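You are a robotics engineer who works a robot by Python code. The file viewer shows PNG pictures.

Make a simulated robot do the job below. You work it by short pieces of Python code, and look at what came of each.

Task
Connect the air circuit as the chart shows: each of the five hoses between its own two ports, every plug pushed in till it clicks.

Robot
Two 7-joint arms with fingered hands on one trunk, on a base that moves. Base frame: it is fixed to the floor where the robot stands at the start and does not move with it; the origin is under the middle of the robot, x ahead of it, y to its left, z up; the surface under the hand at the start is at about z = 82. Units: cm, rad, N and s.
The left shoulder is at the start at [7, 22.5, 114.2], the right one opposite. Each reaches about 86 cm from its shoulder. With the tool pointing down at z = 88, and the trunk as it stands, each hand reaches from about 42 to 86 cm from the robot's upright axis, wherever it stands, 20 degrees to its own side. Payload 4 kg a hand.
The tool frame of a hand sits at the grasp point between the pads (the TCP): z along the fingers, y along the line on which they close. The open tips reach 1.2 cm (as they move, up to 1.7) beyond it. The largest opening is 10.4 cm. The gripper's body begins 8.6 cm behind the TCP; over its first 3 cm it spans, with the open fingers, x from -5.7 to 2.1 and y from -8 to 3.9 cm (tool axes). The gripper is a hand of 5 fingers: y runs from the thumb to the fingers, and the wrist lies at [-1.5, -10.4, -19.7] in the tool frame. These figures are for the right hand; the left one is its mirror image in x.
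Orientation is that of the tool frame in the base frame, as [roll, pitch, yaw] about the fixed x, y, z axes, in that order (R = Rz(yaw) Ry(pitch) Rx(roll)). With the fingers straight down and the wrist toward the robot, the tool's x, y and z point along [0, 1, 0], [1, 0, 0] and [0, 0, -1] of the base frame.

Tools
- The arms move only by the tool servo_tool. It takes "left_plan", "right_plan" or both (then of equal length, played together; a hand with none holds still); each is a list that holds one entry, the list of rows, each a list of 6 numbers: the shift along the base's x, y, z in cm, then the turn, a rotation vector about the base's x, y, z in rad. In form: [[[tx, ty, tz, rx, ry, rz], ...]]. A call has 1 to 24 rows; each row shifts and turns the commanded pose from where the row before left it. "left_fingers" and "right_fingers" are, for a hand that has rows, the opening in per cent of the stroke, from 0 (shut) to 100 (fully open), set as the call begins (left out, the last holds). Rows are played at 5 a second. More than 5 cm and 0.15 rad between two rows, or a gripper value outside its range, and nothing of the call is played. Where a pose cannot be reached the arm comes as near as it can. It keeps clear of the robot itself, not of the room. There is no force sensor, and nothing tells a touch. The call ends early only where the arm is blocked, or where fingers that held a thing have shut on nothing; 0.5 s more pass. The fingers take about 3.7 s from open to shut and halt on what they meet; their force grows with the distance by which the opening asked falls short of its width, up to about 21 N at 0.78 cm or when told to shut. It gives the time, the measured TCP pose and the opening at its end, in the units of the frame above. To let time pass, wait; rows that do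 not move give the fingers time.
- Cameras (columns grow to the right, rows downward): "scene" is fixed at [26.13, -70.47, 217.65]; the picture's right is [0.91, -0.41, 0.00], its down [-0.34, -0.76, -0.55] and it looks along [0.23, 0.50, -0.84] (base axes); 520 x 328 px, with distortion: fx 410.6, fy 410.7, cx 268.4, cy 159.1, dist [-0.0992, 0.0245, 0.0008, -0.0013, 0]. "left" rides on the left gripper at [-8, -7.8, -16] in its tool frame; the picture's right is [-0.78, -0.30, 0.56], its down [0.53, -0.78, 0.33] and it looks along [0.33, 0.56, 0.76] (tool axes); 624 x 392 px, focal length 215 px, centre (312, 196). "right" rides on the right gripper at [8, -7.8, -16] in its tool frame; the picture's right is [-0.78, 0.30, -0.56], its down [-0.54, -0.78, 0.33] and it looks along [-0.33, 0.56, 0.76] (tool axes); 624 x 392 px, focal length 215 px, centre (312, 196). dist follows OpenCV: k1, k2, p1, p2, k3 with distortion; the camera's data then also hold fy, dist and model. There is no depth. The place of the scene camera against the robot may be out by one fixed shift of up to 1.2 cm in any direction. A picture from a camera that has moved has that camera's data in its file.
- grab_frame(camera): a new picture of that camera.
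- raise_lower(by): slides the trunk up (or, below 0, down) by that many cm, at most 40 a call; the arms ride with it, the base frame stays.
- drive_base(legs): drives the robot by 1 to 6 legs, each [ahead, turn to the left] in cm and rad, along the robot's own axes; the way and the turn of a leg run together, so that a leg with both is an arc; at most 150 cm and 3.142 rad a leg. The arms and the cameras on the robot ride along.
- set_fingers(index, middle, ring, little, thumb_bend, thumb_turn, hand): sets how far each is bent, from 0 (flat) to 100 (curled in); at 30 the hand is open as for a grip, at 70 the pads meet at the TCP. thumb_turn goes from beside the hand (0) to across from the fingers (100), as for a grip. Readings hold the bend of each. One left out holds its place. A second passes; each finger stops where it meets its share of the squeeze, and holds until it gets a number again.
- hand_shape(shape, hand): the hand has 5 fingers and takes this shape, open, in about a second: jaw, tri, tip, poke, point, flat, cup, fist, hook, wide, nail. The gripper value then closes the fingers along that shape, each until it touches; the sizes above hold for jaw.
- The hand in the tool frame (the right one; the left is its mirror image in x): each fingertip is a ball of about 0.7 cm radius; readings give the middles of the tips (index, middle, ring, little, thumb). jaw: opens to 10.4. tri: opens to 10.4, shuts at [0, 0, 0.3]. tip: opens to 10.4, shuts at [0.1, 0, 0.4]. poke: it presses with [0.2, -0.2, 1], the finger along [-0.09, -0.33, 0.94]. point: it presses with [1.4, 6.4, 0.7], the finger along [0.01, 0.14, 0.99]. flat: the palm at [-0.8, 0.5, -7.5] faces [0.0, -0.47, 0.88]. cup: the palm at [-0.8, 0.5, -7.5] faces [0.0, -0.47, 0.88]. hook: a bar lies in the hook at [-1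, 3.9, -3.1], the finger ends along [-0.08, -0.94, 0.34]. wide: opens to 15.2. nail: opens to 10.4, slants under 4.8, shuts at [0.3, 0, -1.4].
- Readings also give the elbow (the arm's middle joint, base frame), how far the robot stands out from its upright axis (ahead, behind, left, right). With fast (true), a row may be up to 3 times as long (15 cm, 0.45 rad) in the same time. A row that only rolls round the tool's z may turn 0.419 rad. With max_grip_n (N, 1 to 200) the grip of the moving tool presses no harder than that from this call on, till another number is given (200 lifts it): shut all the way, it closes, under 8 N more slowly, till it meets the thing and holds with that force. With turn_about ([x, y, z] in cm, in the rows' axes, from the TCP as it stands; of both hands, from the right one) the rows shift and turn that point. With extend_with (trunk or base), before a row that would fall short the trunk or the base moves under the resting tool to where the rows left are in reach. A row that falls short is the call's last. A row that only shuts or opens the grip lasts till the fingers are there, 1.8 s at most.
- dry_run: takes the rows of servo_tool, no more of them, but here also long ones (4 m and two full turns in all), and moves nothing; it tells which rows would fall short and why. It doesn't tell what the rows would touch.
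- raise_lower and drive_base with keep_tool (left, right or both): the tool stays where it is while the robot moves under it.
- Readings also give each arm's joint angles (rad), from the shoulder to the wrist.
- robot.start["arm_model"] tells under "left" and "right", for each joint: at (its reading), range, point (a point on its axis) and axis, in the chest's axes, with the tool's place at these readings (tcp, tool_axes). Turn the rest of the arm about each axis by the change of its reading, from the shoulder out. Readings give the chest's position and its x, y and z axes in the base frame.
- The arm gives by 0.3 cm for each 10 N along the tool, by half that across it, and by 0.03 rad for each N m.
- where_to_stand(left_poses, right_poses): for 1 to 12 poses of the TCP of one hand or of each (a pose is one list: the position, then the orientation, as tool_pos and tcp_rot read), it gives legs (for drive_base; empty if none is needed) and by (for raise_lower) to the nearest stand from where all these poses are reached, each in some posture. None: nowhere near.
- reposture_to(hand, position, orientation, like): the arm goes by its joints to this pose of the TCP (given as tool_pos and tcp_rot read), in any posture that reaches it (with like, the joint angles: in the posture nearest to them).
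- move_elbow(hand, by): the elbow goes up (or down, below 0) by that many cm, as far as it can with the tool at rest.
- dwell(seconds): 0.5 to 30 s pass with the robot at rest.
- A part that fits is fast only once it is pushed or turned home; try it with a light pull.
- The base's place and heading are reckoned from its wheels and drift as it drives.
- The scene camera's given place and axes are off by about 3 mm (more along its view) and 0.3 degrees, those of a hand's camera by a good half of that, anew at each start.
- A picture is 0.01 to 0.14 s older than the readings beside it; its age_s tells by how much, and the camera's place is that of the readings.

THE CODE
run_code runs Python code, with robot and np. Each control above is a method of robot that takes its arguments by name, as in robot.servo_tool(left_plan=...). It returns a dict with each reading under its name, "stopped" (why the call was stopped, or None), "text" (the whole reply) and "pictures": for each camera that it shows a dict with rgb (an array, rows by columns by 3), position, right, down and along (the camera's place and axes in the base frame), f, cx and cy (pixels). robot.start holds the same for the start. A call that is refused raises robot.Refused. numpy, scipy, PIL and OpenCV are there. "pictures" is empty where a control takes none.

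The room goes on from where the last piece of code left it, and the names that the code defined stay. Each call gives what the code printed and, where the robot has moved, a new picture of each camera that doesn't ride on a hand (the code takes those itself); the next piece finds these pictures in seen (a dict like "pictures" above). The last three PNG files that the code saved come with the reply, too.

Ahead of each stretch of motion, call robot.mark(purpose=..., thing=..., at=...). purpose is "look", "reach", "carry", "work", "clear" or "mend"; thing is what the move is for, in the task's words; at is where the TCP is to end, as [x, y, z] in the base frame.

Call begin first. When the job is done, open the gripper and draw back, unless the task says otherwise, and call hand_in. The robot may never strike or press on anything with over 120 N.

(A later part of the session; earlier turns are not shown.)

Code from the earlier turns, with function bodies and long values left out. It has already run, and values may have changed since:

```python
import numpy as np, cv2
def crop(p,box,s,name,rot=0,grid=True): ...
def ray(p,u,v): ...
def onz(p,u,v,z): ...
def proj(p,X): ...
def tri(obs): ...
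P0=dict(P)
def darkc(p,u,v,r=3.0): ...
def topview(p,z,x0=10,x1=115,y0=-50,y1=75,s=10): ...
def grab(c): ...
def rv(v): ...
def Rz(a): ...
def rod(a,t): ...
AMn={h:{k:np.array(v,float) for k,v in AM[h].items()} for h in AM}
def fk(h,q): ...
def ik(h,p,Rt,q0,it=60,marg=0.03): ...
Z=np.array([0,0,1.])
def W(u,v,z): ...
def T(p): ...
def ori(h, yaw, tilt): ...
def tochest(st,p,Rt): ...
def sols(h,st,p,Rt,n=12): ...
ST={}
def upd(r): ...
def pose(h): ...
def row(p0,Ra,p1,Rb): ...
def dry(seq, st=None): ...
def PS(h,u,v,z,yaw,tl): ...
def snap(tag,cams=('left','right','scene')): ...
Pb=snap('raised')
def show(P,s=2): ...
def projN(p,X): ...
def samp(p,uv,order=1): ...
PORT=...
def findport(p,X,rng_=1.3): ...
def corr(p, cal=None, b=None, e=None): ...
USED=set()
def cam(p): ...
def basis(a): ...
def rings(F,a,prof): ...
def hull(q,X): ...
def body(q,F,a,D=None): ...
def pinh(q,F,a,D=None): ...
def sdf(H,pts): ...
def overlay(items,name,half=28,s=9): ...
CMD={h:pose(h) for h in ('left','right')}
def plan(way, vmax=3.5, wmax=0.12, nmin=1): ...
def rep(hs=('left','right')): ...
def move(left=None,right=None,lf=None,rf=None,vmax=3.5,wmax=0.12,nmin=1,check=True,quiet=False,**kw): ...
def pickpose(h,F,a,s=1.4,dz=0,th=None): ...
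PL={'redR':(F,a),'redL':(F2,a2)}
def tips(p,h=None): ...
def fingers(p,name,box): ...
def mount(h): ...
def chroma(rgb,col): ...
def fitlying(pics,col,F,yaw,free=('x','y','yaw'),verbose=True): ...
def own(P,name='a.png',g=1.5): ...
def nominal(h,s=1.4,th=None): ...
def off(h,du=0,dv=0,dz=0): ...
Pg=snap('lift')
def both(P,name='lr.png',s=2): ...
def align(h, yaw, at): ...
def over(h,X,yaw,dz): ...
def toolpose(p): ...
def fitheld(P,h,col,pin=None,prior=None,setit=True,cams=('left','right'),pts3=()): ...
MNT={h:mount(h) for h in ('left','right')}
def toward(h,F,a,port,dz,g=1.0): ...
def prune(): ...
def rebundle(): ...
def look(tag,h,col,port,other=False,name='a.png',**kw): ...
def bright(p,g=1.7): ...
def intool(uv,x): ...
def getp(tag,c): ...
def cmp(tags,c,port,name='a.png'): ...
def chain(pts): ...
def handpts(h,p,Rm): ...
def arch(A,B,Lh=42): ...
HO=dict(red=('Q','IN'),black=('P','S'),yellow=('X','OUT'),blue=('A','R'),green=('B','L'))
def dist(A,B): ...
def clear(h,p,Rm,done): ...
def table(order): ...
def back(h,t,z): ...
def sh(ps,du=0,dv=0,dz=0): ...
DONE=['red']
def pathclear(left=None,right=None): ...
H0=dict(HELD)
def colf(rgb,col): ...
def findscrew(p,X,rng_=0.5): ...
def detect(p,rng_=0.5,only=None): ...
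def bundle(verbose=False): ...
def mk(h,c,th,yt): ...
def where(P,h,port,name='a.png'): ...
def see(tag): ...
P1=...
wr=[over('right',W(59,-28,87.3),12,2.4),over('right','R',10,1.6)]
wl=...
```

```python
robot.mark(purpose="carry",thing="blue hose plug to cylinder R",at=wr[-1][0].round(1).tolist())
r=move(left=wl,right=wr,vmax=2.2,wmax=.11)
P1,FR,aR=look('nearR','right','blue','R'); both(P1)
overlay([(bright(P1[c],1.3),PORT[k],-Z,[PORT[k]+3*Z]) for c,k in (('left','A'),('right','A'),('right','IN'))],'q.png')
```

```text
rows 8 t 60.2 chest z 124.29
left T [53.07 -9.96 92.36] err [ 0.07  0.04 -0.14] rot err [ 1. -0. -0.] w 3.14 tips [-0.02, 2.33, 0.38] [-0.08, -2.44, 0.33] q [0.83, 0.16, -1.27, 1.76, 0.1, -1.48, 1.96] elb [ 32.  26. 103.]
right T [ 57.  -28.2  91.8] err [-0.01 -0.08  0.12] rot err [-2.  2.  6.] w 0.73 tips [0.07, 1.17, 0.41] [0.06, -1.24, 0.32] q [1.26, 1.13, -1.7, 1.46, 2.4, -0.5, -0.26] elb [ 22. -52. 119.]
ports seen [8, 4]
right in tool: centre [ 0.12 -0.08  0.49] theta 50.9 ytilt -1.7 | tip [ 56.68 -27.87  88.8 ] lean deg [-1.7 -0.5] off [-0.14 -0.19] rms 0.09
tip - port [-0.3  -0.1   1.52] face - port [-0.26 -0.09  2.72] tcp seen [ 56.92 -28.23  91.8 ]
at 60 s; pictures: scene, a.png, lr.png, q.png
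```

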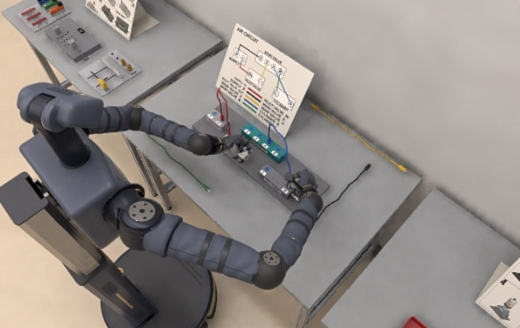

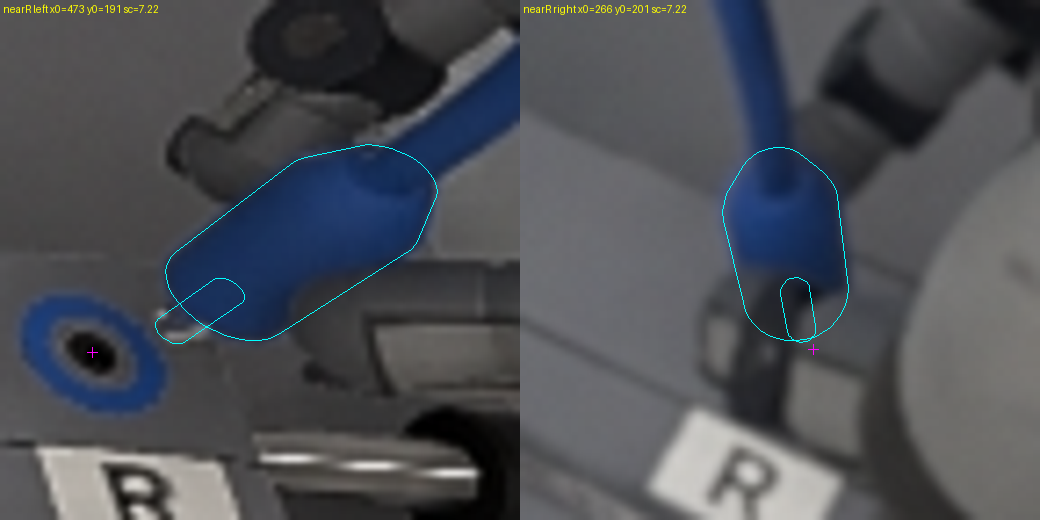

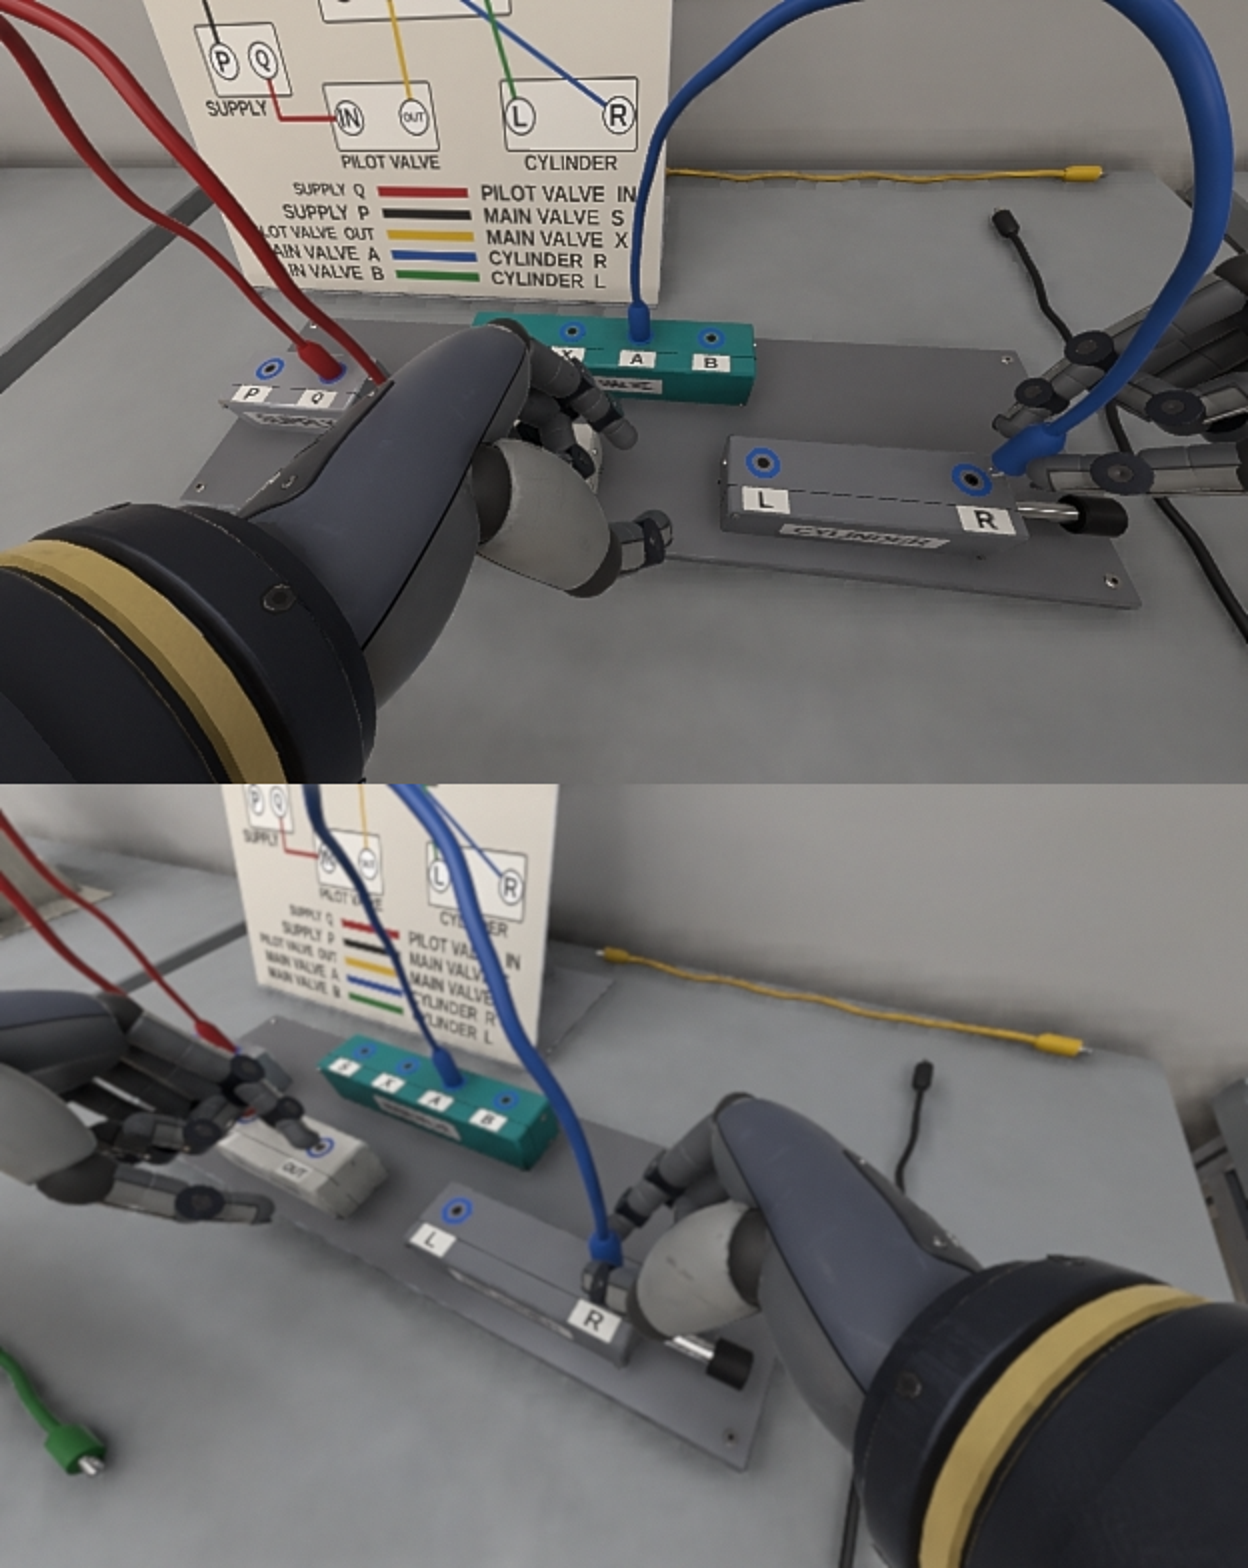

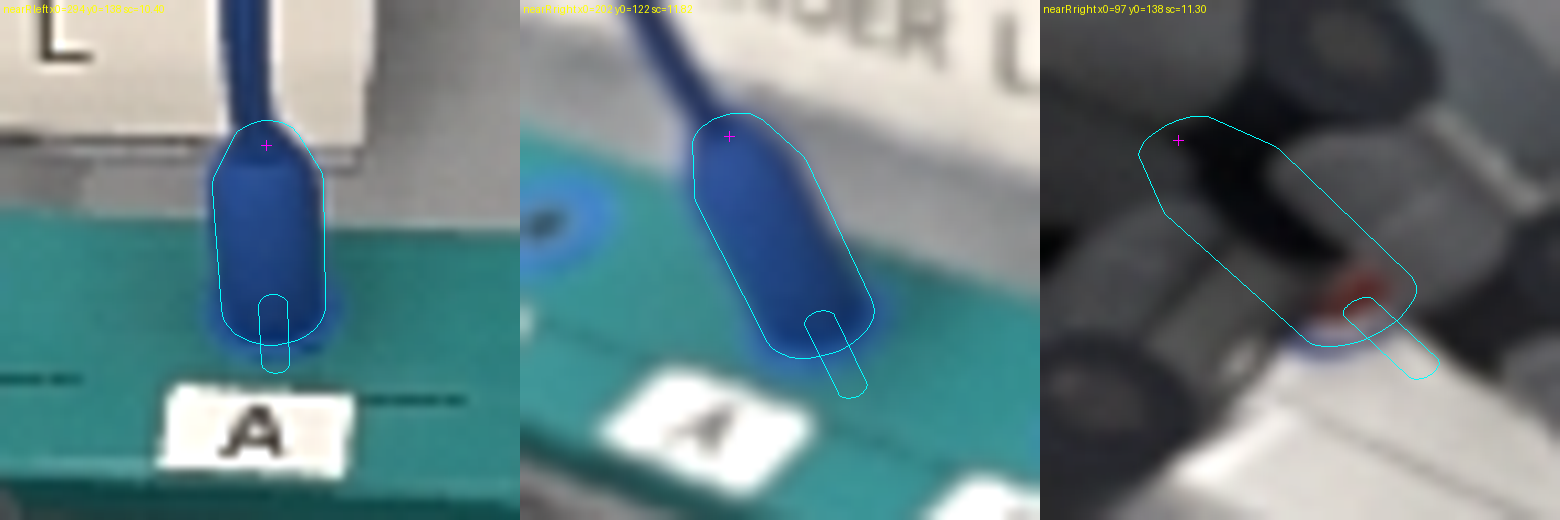

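```python
FR,aR=fitheld(P1,'right','blue',pin={'left':(473+170/7.22-.5,191+325/7.22-.5)})
USED.add('R')
robot.mark(purpose="work",thing="blue hose plug into cylinder R",at=(PORT['R']+[0,0,1.5]).round(1).tolist())
r=move(right=toward('right',FR,aR,'R',0.2,g=.7),vmax=0.6)
P1=see('nearR2'); FR,aR=where(P1,'right','R')
```

```text
right in tool: centre [ 0.12 -0.08  0.49] theta 50.9 ytilt -1.4 | tip [ 56.7  -27.87  88.8 ] lean deg [-1.5 -0.5] off [-0.14 -0.19] rms 0.09
rows 4 t 61.3 chest z 124.28
right T [ 57.16 -28.07  90.37] err [-0.08 -0.03  0.01] rot err [-0.  1. -2.] w 0.68 tips [0.07, 1.17, 0.41] [0.05, -1.24, 0.26] q [1.2, 1.11, -1.66, 1.44, 2.43, -0.48, -0.32] elb [ 22. -51. 118.]
marks seen [7, 4]
tip-port [0.01 0.15 0.14] lean [-0.4 -0.1]
at 61 s; pictures: scene, a.png
```

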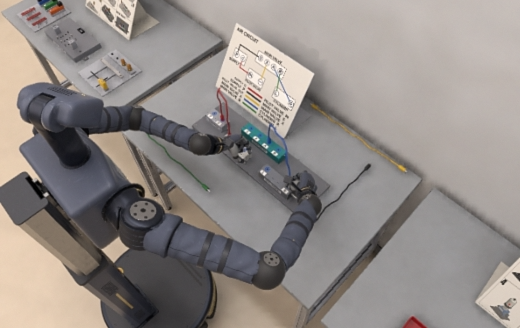

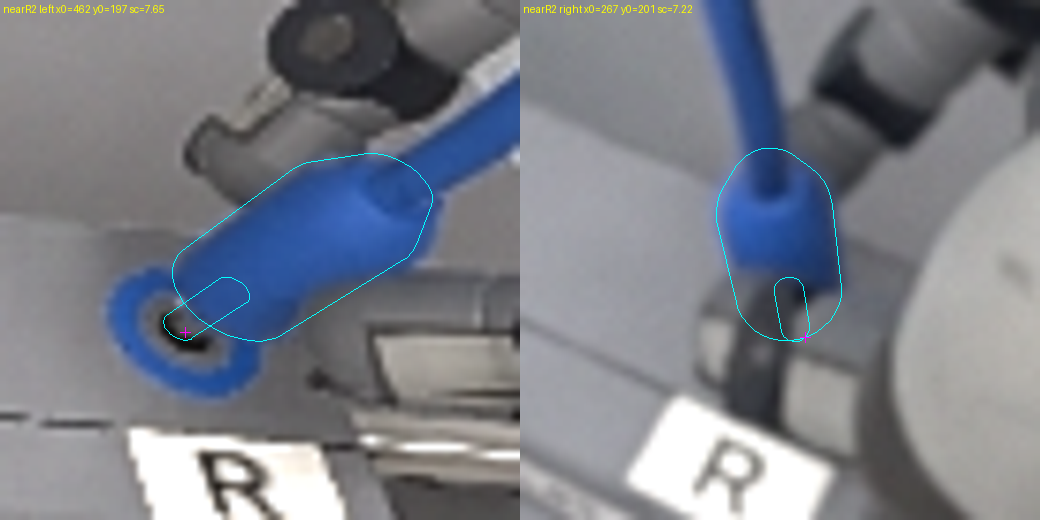

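```python
def lag(h): return pose(h)[0][2]-CMD[h][0][2]
def seat(h,port,du=0,dv=0,h0=0.2):
    o='left' if h=='right' else 'right'
    move(**{h:[off(h,du,dv,-0.15),off(h,du,dv,-1.1-h0)]},vmax=0.4)
    P=see('in'+port); where(P,h,port)
    if lag(h)>0.52: print('resists early'); return P
    move(**{h:off(h,0,0,-1.15)},vmax=0.4)
    P=see('press'+port); F,a=where(P,h,port)
    if (F+1.2*a-PORT[port])[2]>-1.2: print('not deep'); return P
    move(**{h:off(h,0,0,1.65)},vmax=0.5)
    P=see('pull'+port); where(P,h,port); cmp(['in'+port,'press'+port,'pull'+port],o,port,'b.png'); return P
P1=seat('right','R',0,-0.06)
```

```text
rows 5 t 62.7 chest z 124.2
right T [ 57.22 -28.29  89.47] err [-0.02 -0.2   0.41] rot err [-0.  1. -3.] w 0.71 tips [0.19, 1.04, 0.44] [0.06, -1.29, 0.35] q [1.16, 1.1, -1.63, 1.42, 2.45, -0.48, -0.36] elb [ 22. -51. 117.]
marks seen [7, 5]
tip-port [-0.    0.04 -0.86] lean [-0.3 -0.1]
rows 4 t 64.1 chest z 124.14
right T [ 57.32 -28.23  88.79] err [ 0.08 -0.14  0.88] rot err [ 2. -8. -7.] w 0.73 tips [0.06, 0.95, 0.39] [0.3, -1.24, 0.31] q [1.12, 1.09, -1.6, 1.39, 2.47, -0.48, -0.4] elb [ 22. -51. 117.]
marks seen [7, 5]
tip-port [ 0.17  0.08 -1.56] lean [0.  0.3]
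rows 5 t 65.6 chest z 124.21
right T [ 57.02 -28.11  89.34] err [-0.23 -0.01 -0.22] rot err [-3.  5. -2.] w 0.7 tips [0.2, 1.09, 0.45] [-0.39, -1.24, 0.29] q [1.15, 1.1, -1.63, 1.42, 2.43, -0.48, -0.34] elb [ 22. -51. 117.]
marks seen [7, 4]
tip-port [-0.05  0.15 -1.05] lean [-0.6 -0.1]
at 66 s; pictures: scene, a.png, b.png
```

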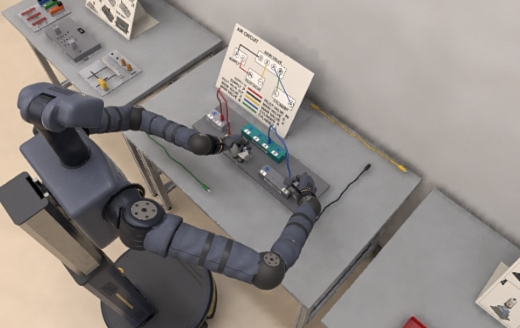

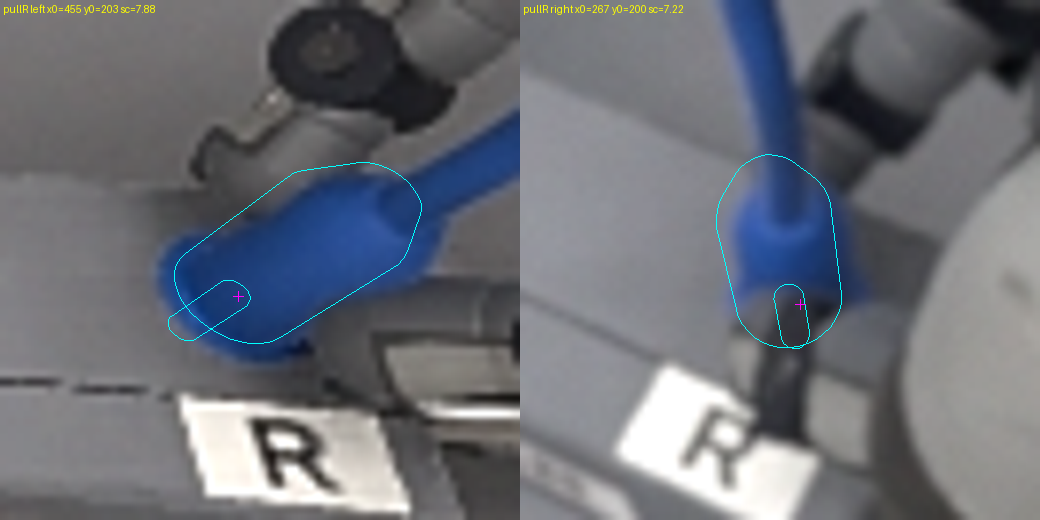

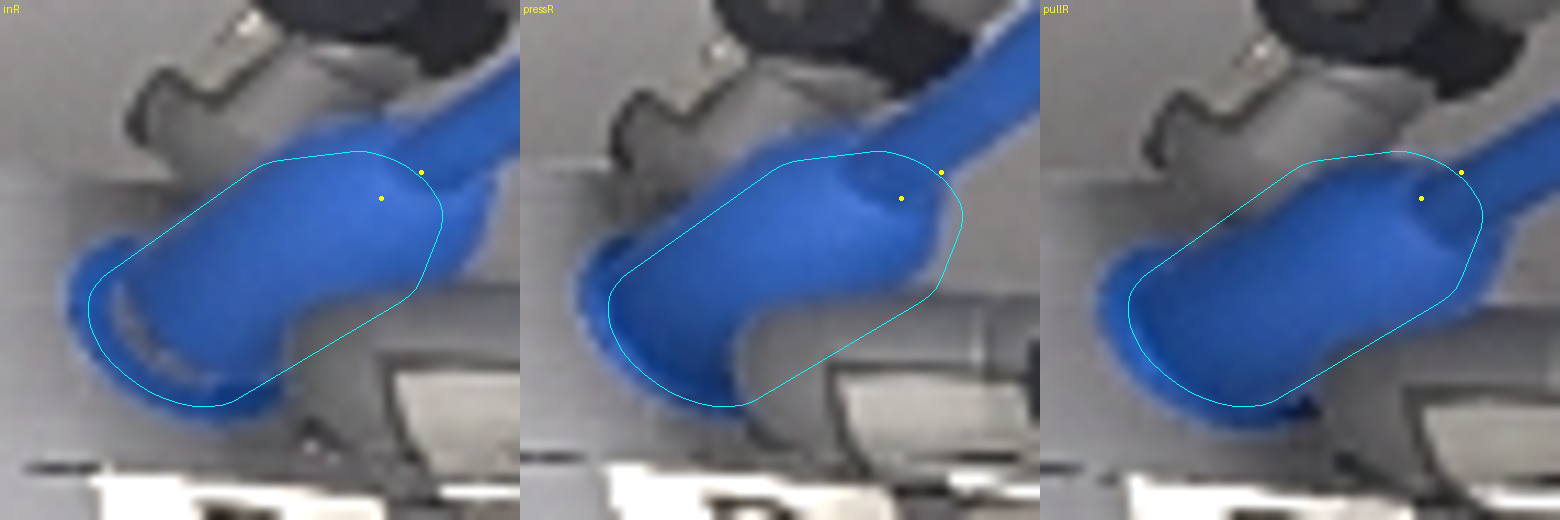

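```python
robot.mark(purpose="clear",thing="blue hose plug in cylinder R",at=back('right',3.5,3)[0].round(1).tolist())
r=move(right=off('right',0,0,-0.2),rf=32,quiet=True)
DONE.append('blue'); AR={k:arch(PORT[a],PORT[b]) for k,(a,b) in HO.items()}
wl=[PS('left',48,-8,93,22,-30),PS('left',44,1,93,16,-22),PS('left',38,30,92,3,18),pickpose('left',*PL['greenL'],s=1.5,dz=2.5)]
wr=[back('right',3.5,3),PS('right',50,-30,93,5,-30),PS('right',39,-11,91,0,18),pickpose('right',*PL['greenR'],s=1.5,dz=2.5)]
print(pathclear(wl,wr)); print(dry({'left':wl,'right':wr}))
for uv in [(122,180),(135,197),(145,218),(149,238),(148,245),(70,238),(110,222),(60,180)]:
    o,d=ray(P0['scene'],*uv); print(uv,[(o+d*(y-o[1])/d[1]).round(1) for y in (8,0,-10,-15)])
```

```text
clearance {'left': array([7.3, 4.8]), 'right': array([0.3, 0.8])} hand-hand 3.9
0.3
every row is in reach
left fingertips at the last pose, as now bent (base frame): [[21.3, 52.0, 85.2], [20.0, 47.9, 89.2], [19.6, 48.1, 91.0], [19.4, 48.3, 92.2], [17.0, 50.2, 85.3]]
right fingertips at the last pose, as now bent (base frame): [[37.8, 10.1, 85.4], [34.0, 12.2, 89.5], [33.7, 11.7, 91.3], [33.8, 11.5, 92.6], [33.2, 8.3, 85.6]]
(122, 180) [array([ 10.7,   8. , 106.4]), array([ 12.3,   0. , 117.7]), array([ 14.2, -10. , 131.9]), array([ 15.2, -15. , 139. ])]
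(135, 197) [array([11.6,  8. , 94.3]), array([ 13.1,   0. , 106.9]), array([ 14.9, -10. , 122.6]), array([ 15.8, -15. , 130.4])]
(145, 218) [array([10.9,  8. , 78.1]), array([12.4,  0. , 92.3]), array([ 14.4, -10. , 110.1]), array([ 15.4, -15. , 119. ])]
(149, 238) [array([ 8.2,  8. , 61.4]), array([10. ,  0. , 77.3]), array([ 12.3, -10. ,  97.2]), array([ 13.4, -15. , 107.2])]
(148, 245) [array([ 6.3,  8. , 55.6]), array([ 8.3,  0. , 72.1]), array([ 10.8, -10. ,  92.8]), array([ 12.1, -15. , 103.1])]
(70, 238) [array([-15.3,   8. ,  84. ]), array([-11.1,   0. ,  97.6]), array([ -5.8, -10. , 114.6]), array([ -3.1, -15. , 123.2])]
(110, 222) [array([-0.5,  8. , 84.5]), array([ 2.2,  0. , 98.1]), array([  5.6, -10. , 115.1]), array([  7.3, -15. , 123.5])]
(60, 180) [array([ -4.7,   8. , 117.1]), array([ -1.5,   0. , 127.3]), array([  2.4, -10. , 140.2]), array([  4.3, -15. , 146.6])]
at 67 s; pictures: scene
```

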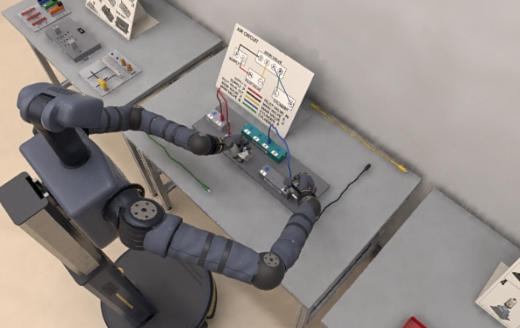

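```python
robot.mark(purpose="reach",thing="green hose plugs",at=pickpose('right',*PL['greenR'])[0].round(1).tolist())
r=move(left=wl,right=wr,lf=32,rf=32,vmax=4)
P2=snap('hoverGreen')
overlay([(P2['left'],*PL['greenL']),(P2['right'],*PL['greenR'])],'a.png'); crop(P2['scene'],(110,60,330,240),5,'s.png')
```

```text
rows 17 t 71.8 chest z 124.09
left T [35.89 40.67 85.47] err [ 0.03 -0.17 -0.05] rot err [ 0. -2. -1.] w 3.29 tips [-0.01, 2.4, 0.42] [-0.03, -2.39, 0.34] q [0.69, 1.2, -1.62, 2.25, -0.16, -1.74, 1.09] elb [ 16.  52. 113.]
right T [36.43 -3.75 85.54] err [-0.11 -0.14  0.02] rot err [ 1.  1. -2.] w 3.1 tips [-0.06, 2.4, 0.29] [-0.01, -2.51, 0.33] q [1.37, -0.26, -2.24, 1.7, 1.02, -2.01, 1.81] elb [ 38. -13. 116.]
at 72 s; pictures: scene, a.png, s.png
```

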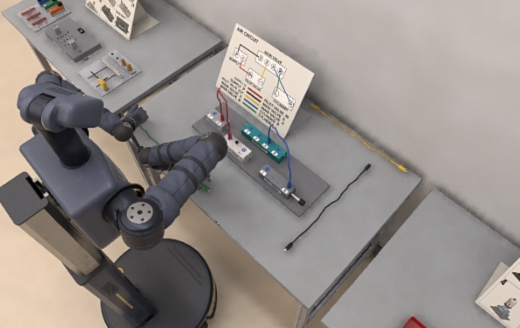

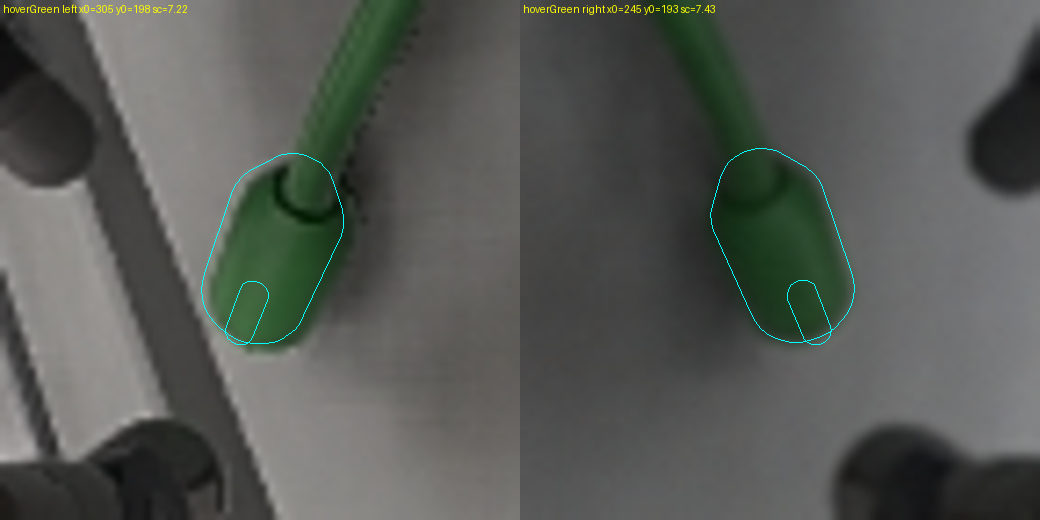

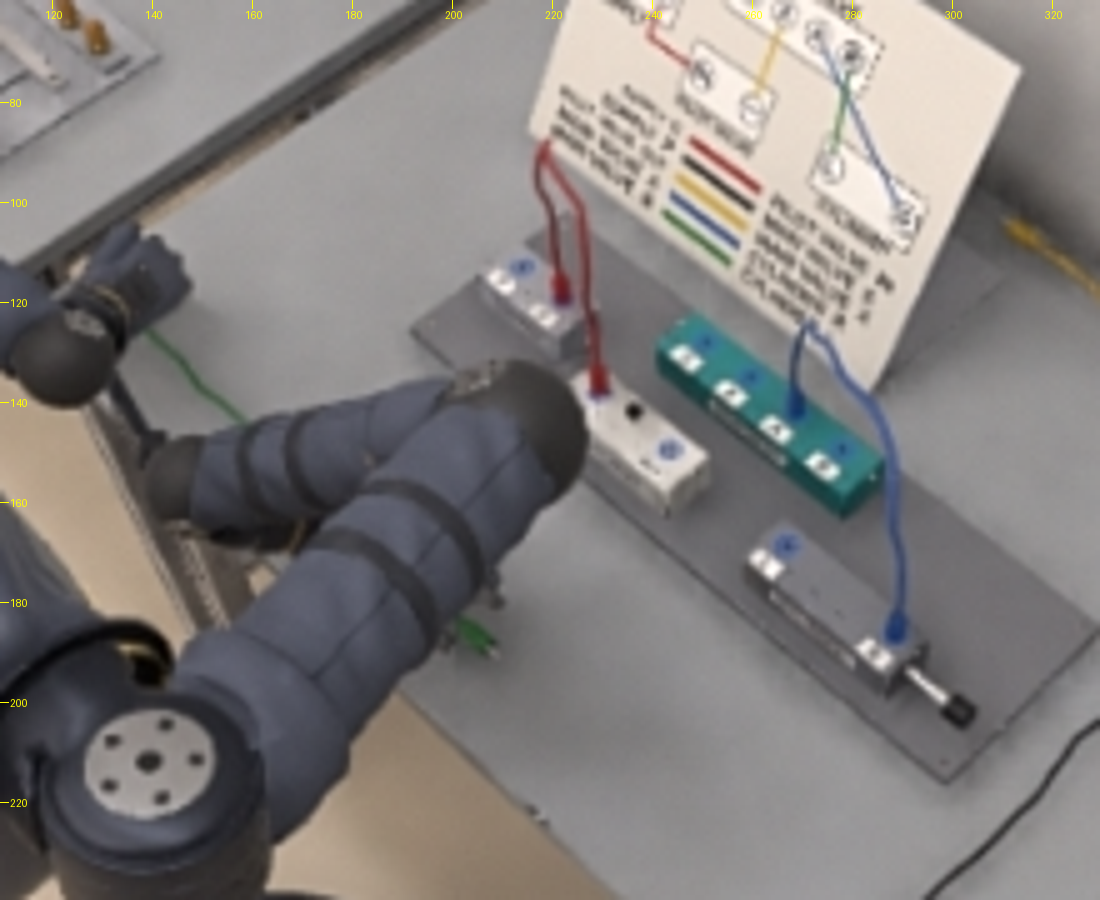

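```python
HELD=dict(H0)
r=move(left=sh(pickpose('left',*PL['greenL'],s=1.5,dz=-0.1),-0.08),right=pickpose('right',*PL['greenR'],s=1.5,dz=-0.1),lf=26,rf=26,vmax=1.2,quiet=True)
r=move(left=off('left'),right=off('right'),lf=0,rf=0,nmin=4)
P2=snap('shutGreen'); own(P2)
pA,pB,pC,pD=getp('nearA','left'),getp('nearA','right'),getp('nearR','left'),getp('nearR','right')
PL['blackF']=fitlying([pA,pB,pC,pD],'black',onz(cam(pA),597,241,82.75),0,free=('x','y','z','yaw'))[:2]
PL['blackN']=fitlying([P0['right'],Pb['right'],Pg['right']],'black',onz(cam(Pb['right']),325.5,355,82.75),np.pi,free=('x','y','z','yaw'))[:2]
PL['yellowR']=fitlying([pB,pC,pD],'yellow',onz(cam(pB),558,162,82.75),-np.pi/2,free=('x','y','z','yaw'))[:2]
PL['yellowL']=fitlying([pB,pD],'yellow',onz(cam(pB),309,95,82.75),np.pi/2)[:2]
crop(bright(pB,1.3),(250,60,624,220),4,'b.png'); crop(bright(pD,1.3),(250,50,624,210),4,'c.png')
```

```text
rows 4 t 75.3 chest z 124.19
left T [35.84 40.81 83.09] err [ 0.06 -0.04  0.17] rot err [ 2. -8. -2.] w 0.89 tips [-0.08, 1.22, 0.38] [0.08, -1.09, 0.25] q [0.65, 1.16, -1.64, 2.18, -0.2, -1.71, 1.13] elb [ 16.  52. 112.]
right T [36.44 -3.68 83.1 ] err [-0.1  -0.08  0.18] rot err [-1. -0. -3.] w 0.74 tips [0.05, 1.15, 0.41] [-0.02, -1.23, 0.29] q [1.29, -0.25, -2.26, 1.64, 0.94, -2.01, 1.78] elb [ 37. -13. 114.]
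black face [ 88.41 -41.93  82.72] yaw 0.9 el 0.0 {} rms 0.157
black face [ 40.48 -42.45  82.69] yaw 180.9 el 0.0 {} rms 0.125
yellow face [ 95.9  -53.25  83.03] yaw -89.2 el 0.0 {} rms 0.121
yellow face [95.72 -5.51 82.75] yaw 92.5 el 0.0 {} rms 0.126
at 75 s; pictures: scene, a.png, b.png, c.png
```

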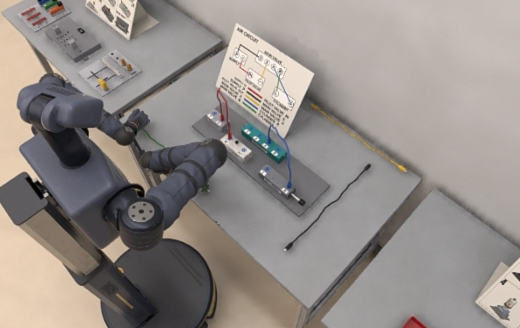

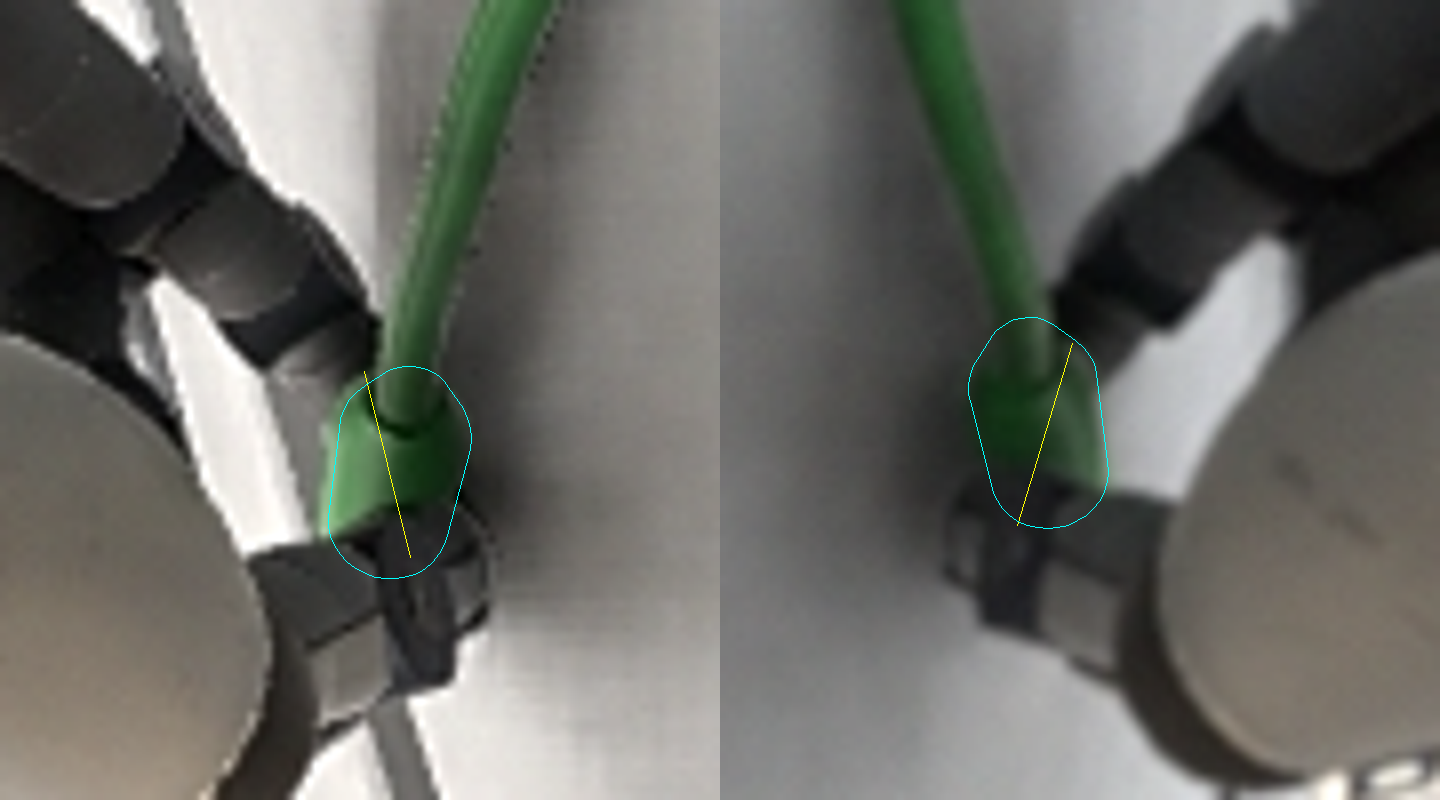

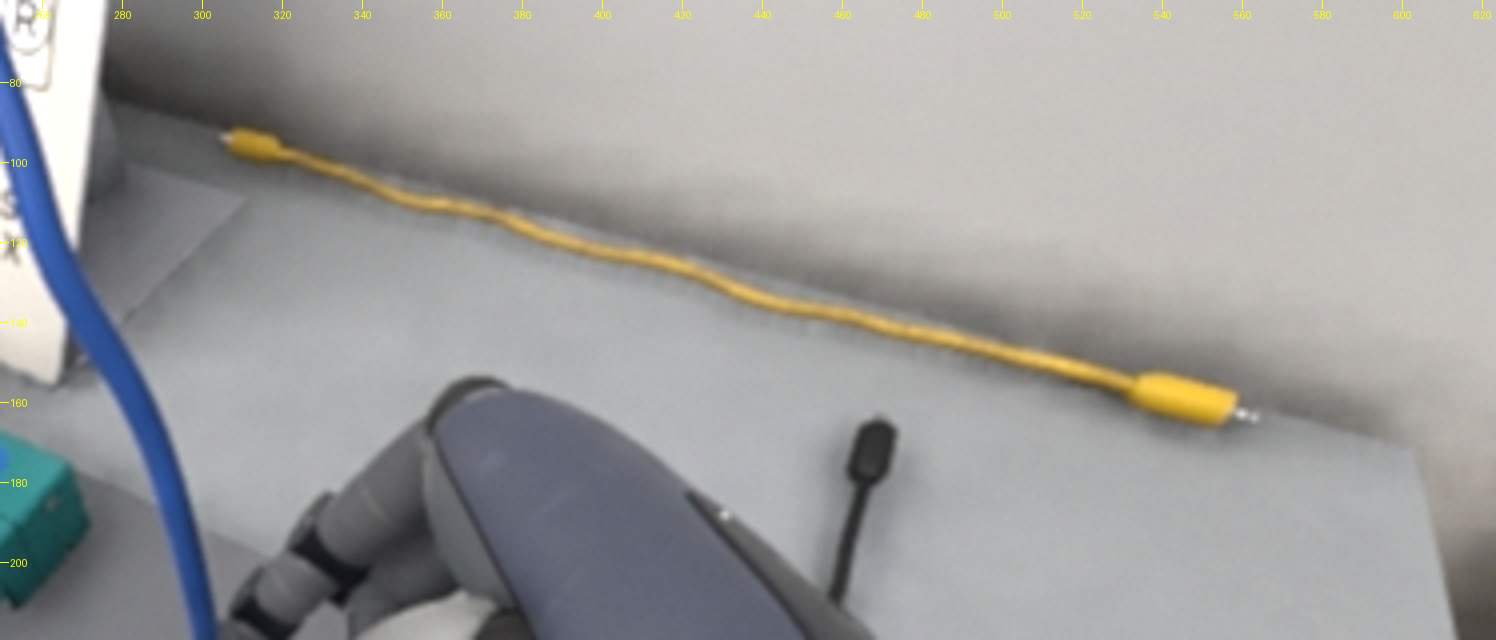

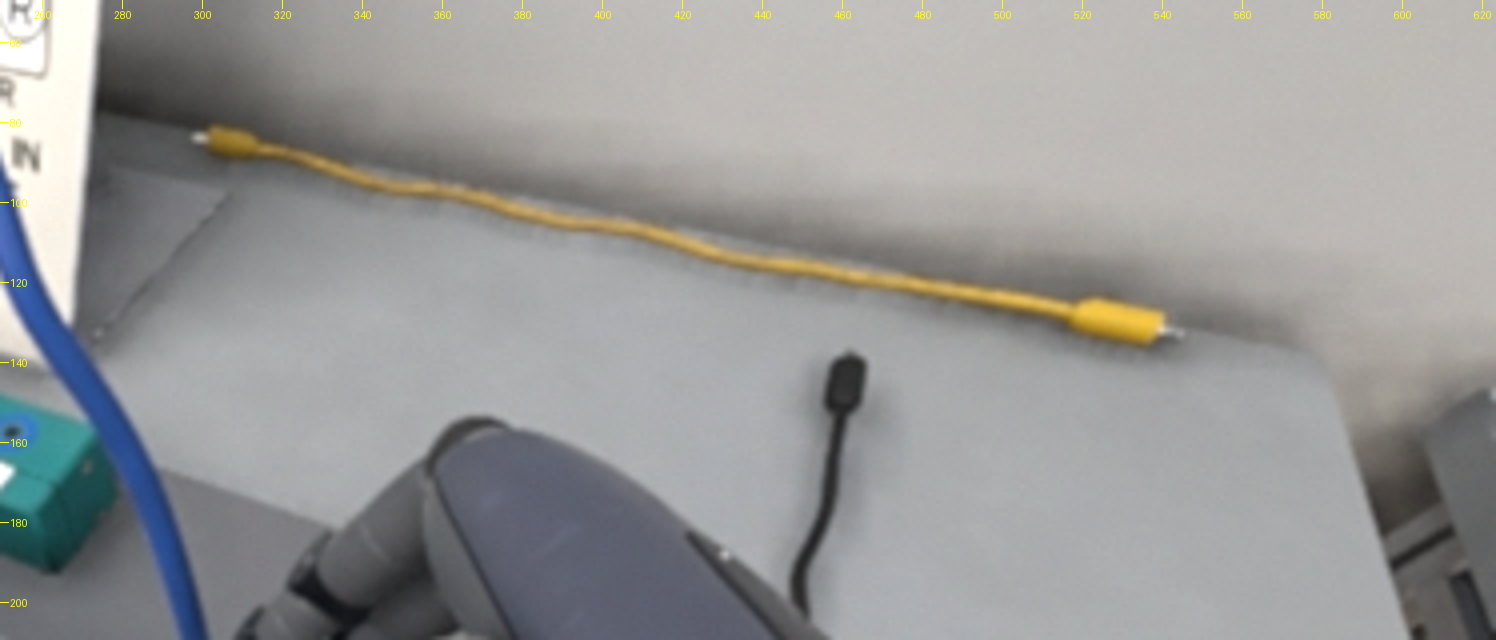

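```python
def best(h,st,ps,n=6):
    s=sols(h,st,*ps,n=n); s=[a for a in s if a[2][2]>90]
    return round(s[0][0],2) if s else -1
G={'green':[('left',56.8,-16.8,89,50,-40),('right',66,-13.6,89,50,-40),('right',66,-28,100,45,-40)],
'blackpick':[('left',87,-42,83,-89,50),('right',42,-42.4,83,-89,50)],
'black':[('left',60.6,17.8,89,10,-40),('right',65.8,1.4,89,-30,-40)],
'yelpick':[('right',96,-51.8,83,0,50)],
'yel':[('left',66,-3.6,89,80,-40),('right',56.6,-4.3,89,-45,-40)]}
import time;t0=time.time()
for (u,v,z) in [(12,-12,118),(12,-20,118),(10,-28,118)]:
    print(u,v,z)
    for g,hs in [('green',(-25,-10,5)),('blackpick',(-45,-30,-15)),('black',(-15,0,20)),('yelpick',(15,25,35)),('yel',(-15,0,20))]:
        print('  ',g,{hd:[float(best(h,(u,v,hd,z),PS(h,*a))) for h,*a in G[g]] for hd in hs})
print(time.time()-t0)
```

```text
12 -12 118
   green {-25: [0.17, 0.12, 0.5], -10: [-1.0, 0.65, 0.74], 5: [0.09, 0.87, 0.67]}
   blackpick {-45: [1.09, -1.0], -30: [0.64, 0.13], -15: [-1.0, 0.04]}
   black {-15: [0.41, 0.23], 0: [0.5, 0.5], 20: [0.75, 0.38]}
   yelpick {15: [-1.0], 25: [0.6], 35: [0.82]}
   yel {-15: [0.03, 0.27], 0: [-1.0, 0.1], 20: [0.17, -1.0]}
12 -20 118
   green {-25: [-1.0, -1.0, 0.39], -10: [-1.0, 0.48, 0.74], 5: [0.15, 0.83, 0.83]}
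   blackpick {-45: [1.06, -1.0], -30: [0.92, 0.03], -15: [0.43, 0.05]}
   black {-15: [0.62, -1.0], 0: [0.69, 0.27], 20: [0.92, 0.39]}
   yelpick {15: [-1.0], 25: [0.67], 35: [0.9]}
   yel {-15: [-1.0, 0.07], 0: [0.03, 0.15], 20: [0.23, -1.0]}
10 -28 118
   green {-25: [-1.0, -1.0, 0.13], -10: [0.06, 0.16, 0.61], 5: [0.24, 0.65, 0.96]}
   blackpick {-45: [0.99, -1.0], -30: [1.11, -1.0], -15: [0.67, 0.13]}
   black {-15: [0.69, -1.0], 0: [0.92, -1.0], 20: [1.02, 0.44]}
   yelpick {15: [-1.0], 25: [0.28], 35: [0.72]}
   yel {-15: [0.2, -1.0], 0: [0.23, 0.06], 20: [0.36, 0.09]}
2.825802803039551
at 75 s; pictures: none, as the robot has not moved
```

```python
def margin(h,q): m=AMn[h]; return np.minimum(q-m['range'][:,0],m['range'][:,1]-q).min()
def best(h,st,ps,n=5,ret=False):
    pc,Rc=tochest(st,*ps); m=AMn[h]
    wr=pc+Rc@np.array([-1.5 if h=='right' else 1.5,-10.4,-19.7]); dd=np.linalg.norm(wr-m['point'][1])
    if dd>62.5: return -1
    bm=-1;bq=None
    for q0 in ([1.3,.2,-2.1,1.6,.7,-1.6,1.5],[.8,.5,-1.2,1.5,.3,-1.2,1.8],[.4,.5,-.5,1.7,.5,-1.2,.7],[1.2,1.1,-1.7,1.8,0,-1.2,2.3],[1.2,.5,-1.5,1.2,1.8,-1,0],[.3,.1,-.7,1.8,-.6,-1.5,1.5]):
        for mg in (0.6,0.35,0.2,0.1,0.03):
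            if mg<=bm: break
            q,e=ik(h,pc,Rc,q0,it=25,marg=mg)
            if e<2e-3 and fk(h,q)[2][3][2]+st[3]>94: bm=mg;bq=q;break
    return (bm,bq) if ret else bm
t0=time.time()
for (u,v) in [(5,0),(5,-10),(9,-14),(9,-22)]:
    print(u,v)
    for g,hs,z in [('green',(-15,0),124),('blackpick',(-35,-25,-15),116),('black',(-10,10),124),('yelpick',(30,40),110),('yel',(-10,10),126)]:
        print('  ',g,{hd:[float(best(h,(u,v,hd,z),PS(h,*a))) for h,*a in G[g]] for hd in hs})
print(time.time()-t0)
```

```text
5 0
   green {-15: [0.2, -1.0, -1.0], 0: [0.2, 0.6, 0.35]}
   blackpick {-35: [-1.0, 0.1], -25: [-1.0, 0.1], -15: [-1.0, 0.1]}
   black {-10: [0.35, 0.35], 10: [0.6, 0.6]}
   yelpick {30: [-1.0], 40: [-1.0]}
   yel {-10: [0.2, 0.6], 10: [0.03, 0.35]}
5 -10
   green {-15: [0.2, -1.0, -1.0], 0: [0.35, 0.6, 0.6]}
   blackpick {-35: [-1.0, 0.03], -25: [-1.0, 0.1], -15: [-1.0, 0.1]}
   black {-10: [0.6, 0.2], 10: [0.6, 0.6]}
   yelpick {30: [-1.0], 40: [-1.0]}
   yel {-10: [0.35, 0.35], 10: [0.2, 0.35]}
9 -14
   green {-15: [0.2, -1.0, 0.6], 0: [0.2, 0.6, 0.6]}
   blackpick {-35: [0.6, 0.03], -25: [0.35, 0.1], -15: [-1.0, 0.1]}
   black {-10: [0.6, 0.2], 10: [0.6, 0.6]}
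   yelpick {30: [0.6], 40: [0.6]}
   yel {-10: [0.2, 0.2], 10: [0.35, 0.35]}
9 -22
   green {-15: [0.2, -1.0, 0.35], 0: [0.35, 0.35, 0.6]}
   blackpick {-35: [0.6, -1.0], -25: [0.6, 0.1], -15: [0.35, 0.1]}
   black {-10: [0.6, -1.0], 10: [0.6, 0.35]}
   yelpick {30: [0.6], 40: [0.6]}
   yel {-10: [0.35, 0.03], 10: [0.35, 0.2]}
3.8036651611328125
at 75 s; pictures: none, as the robot has not moved
```

```python
G['blackpick']=[('right',87,-42,83,91,50)]
for (u,v) in [(11,-22)]:
    for g,z in [('green',124),('blackpick',124),('black',124),('yelpick',116),('yel',124)]:
        print('  ',g,{hd:[float(best(h,(u,v,hd,z),PS(h,*a))) for h,*a in G[g]] for hd in (8,15,22,28)})
robot.mark(purpose="carry",thing="green hose",at=(PORT['L']+[0,0,4]).round(1).tolist())
wl=[PS('left',35.8,40.5,85,1,50),PS('left',36,30,92,0,12),PS('left',36,11,99,20,-35)]
wr=[PS('right',36.5,-3.5,85,1,50),PS('right',36,-8,92,0,12),PS('right',36,-14,99,5,-35)]
print(pathclear(wl,wr))
r=move(left=wl,right=wr,vmax=3,wmax=.11)
P1=see('carryGreen'); both(P1,s=1); own(P1); print(ST['stands out'],ST['robot x, y, heading'])
```

```text
green {8: [0.35, 0.6, 0.6], 15: [0.35, 0.6, 0.6], 22: [0.35, 0.6, 0.6], 28: [0.35, 0.6, 0.6]}
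   blackpick {8: [0.6], 15: [0.6], 22: [0.6], 28: [0.6]}
   black {8: [0.6, 0.35], 15: [0.6, 0.35], 22: [0.6, 0.35], 28: [0.6, 0.35]}
   yelpick {8: [-1.0], 15: [-1.0], 22: [-1.0], 28: [0.6]}
   yel {8: [0.2, 0.2], 15: [0.35, 0.2], 22: [0.35, 0.1], 28: [0.35, 0.03]}
clearance {'left': array([20.7, 19.2]), 'right': array([15.1, 15.4])} hand-hand 3.4
3.40772345006723
DRY: left hand would fall short: row 7, 8, 9, 10, 11, 12, 13, 14, 15, 16 (row 7: joint 4 at its end (1 is at the shoulder); short by 1.6 cm and 0.07 rad; the last pose is in reach with the trunk moved by 10.0 cm; with extend_with the robot looks for a place from which the rows are in reach)
right hand would fall short: row 10, 11, 12, 13, 14, 15, 16 (row 10: joint 4 at its end (1 is at the shoulder); short by 0.4 cm and 0.035 rad; the last pose is in reach with the trunk moved by 5.0 cm; with extend_with the robot looks for a place from which the rows are in reach)
left fingertips at the last pose, as now bent (base frame): [[30.9, 23.5, 98.7], [27.0, 25.8, 103.2], [25.6, 26.9, 102.8], [24.9, 27.8, 102.6], [29.1, 22.2, 98.8]]
right fingertips at the last pose, as now bent (base frame): [[39.4, 0.3, 98.8], [40.0, -4.2, 103.2], [40.4, -5.9, 103.0], [41.1, -7.0, 102.7], [37.4, -0.8, 98.8]]
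Traceback (most recent call last):
  File "code54", line 10, in <module>
    r=move(left=wl,right=wr,vmax=3,wmax=.11)
  File "code12", line 31, in move
    if not t.startswith('every row'): print('DRY:',t); raise RuntimeError('not in reach')
                                                       ^^^^^^^^^^^^^^^^^^^^^^^^^^^^^^^^^^
RuntimeError: not in reach
at 75 s; pictures: scene
```

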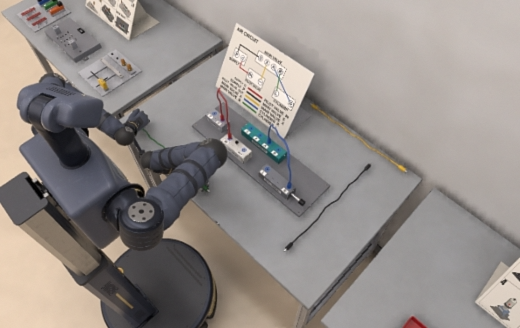

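```python
wl=[PS('left',35.8,40.5,85,1,50),PS('left',39,30,90,0,12),PS('left',39,13,93,20,-35)]
wr=[PS('right',36.5,-3.5,85,1,50),PS('right',38,-8,90,0,12),PS('right',37.5,-9,93,-10,-35)]
print(pathclear(wl,wr)); t=dry({'left':wl,'right':wr}); print(t)
if t.startswith('every'):
    r=move(left=wl,right=wr,vmax=3,wmax=.11)
    P1=see('carryGreen'); print(ST['stands out'],ST['robot x, y, heading'])
    FL,aL=fitheld(P1,'left','green'); FR,aR=fitheld(P1,'right','green')
    overlay([(P1['left'],FL,aL),(P1['right'],FL,aL),(P1['right'],FR,aR),(P1['left'],FR,aR)],'a.png'); both(P1)
```

```text
clearance {'left': array([17.2, 17.4]), 'right': array([15.1, 14.8])} hand-hand 3.4
3.407857783613069
every row is in reach
left fingertips at the last pose, as now bent (base frame): [[33.0, 26.5, 92.6], [29.0, 28.8, 97.0], [27.7, 29.9, 96.6], [26.9, 30.8, 96.4], [31.1, 25.1, 92.7]]
right fingertips at the last pose, as now bent (base frame): [[39.3, 5.4, 92.6], [38.7, 0.9, 97.0], [38.6, -0.9, 96.8], [39.0, -2.2, 96.5], [37.0, 4.8, 92.6]]
rows 16 t 79.1 chest z 124.18
left T [38.96 12.89 93.12] err [-0.04 -0.11  0.12] rot err [-4. -5. -4.] w 1.06 tips [-0.12, 1.06, 0.4] [-0.09, -1.31, 0.29] q [0.61, 1.11, -1.32, 2.51, 0.02, -1.16, 2.12] elb [ 17.  51. 111.]
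right T [37.36 -9.   93.07] err [-0.14  0.    0.07] rot err [-2.  3.  5.] w 0.9 tips [0.05, 1.15, 0.41] [0.03, -1.3, 0.23] q [1.3, 0.99, -2.05, 2.5, 0.0, -1.09, 2.37] elb [ 26. -49. 118.]
marks seen [5, 5]
[42.2, 27.0, 57.9, 56.2] [-0.06, 0.14, 0.361]
left in tool: centre [-0.11 -0.08  0.34] theta 50.8 ytilt -2.4 | tip [38.79 12.83 90.28] lean deg [-3.4  3. ] off [0.28 0.21] rms 0.08
right in tool: centre [ 0.19 -0.15  0.3 ] theta 51.1 ytilt -0.7 | tip [37.17 -8.78 90.23] lean deg [-1.5 -3.8] off [-0.02  0.34] rms 0.08
at 79 s; pictures: scene, a.png, lr.png
```

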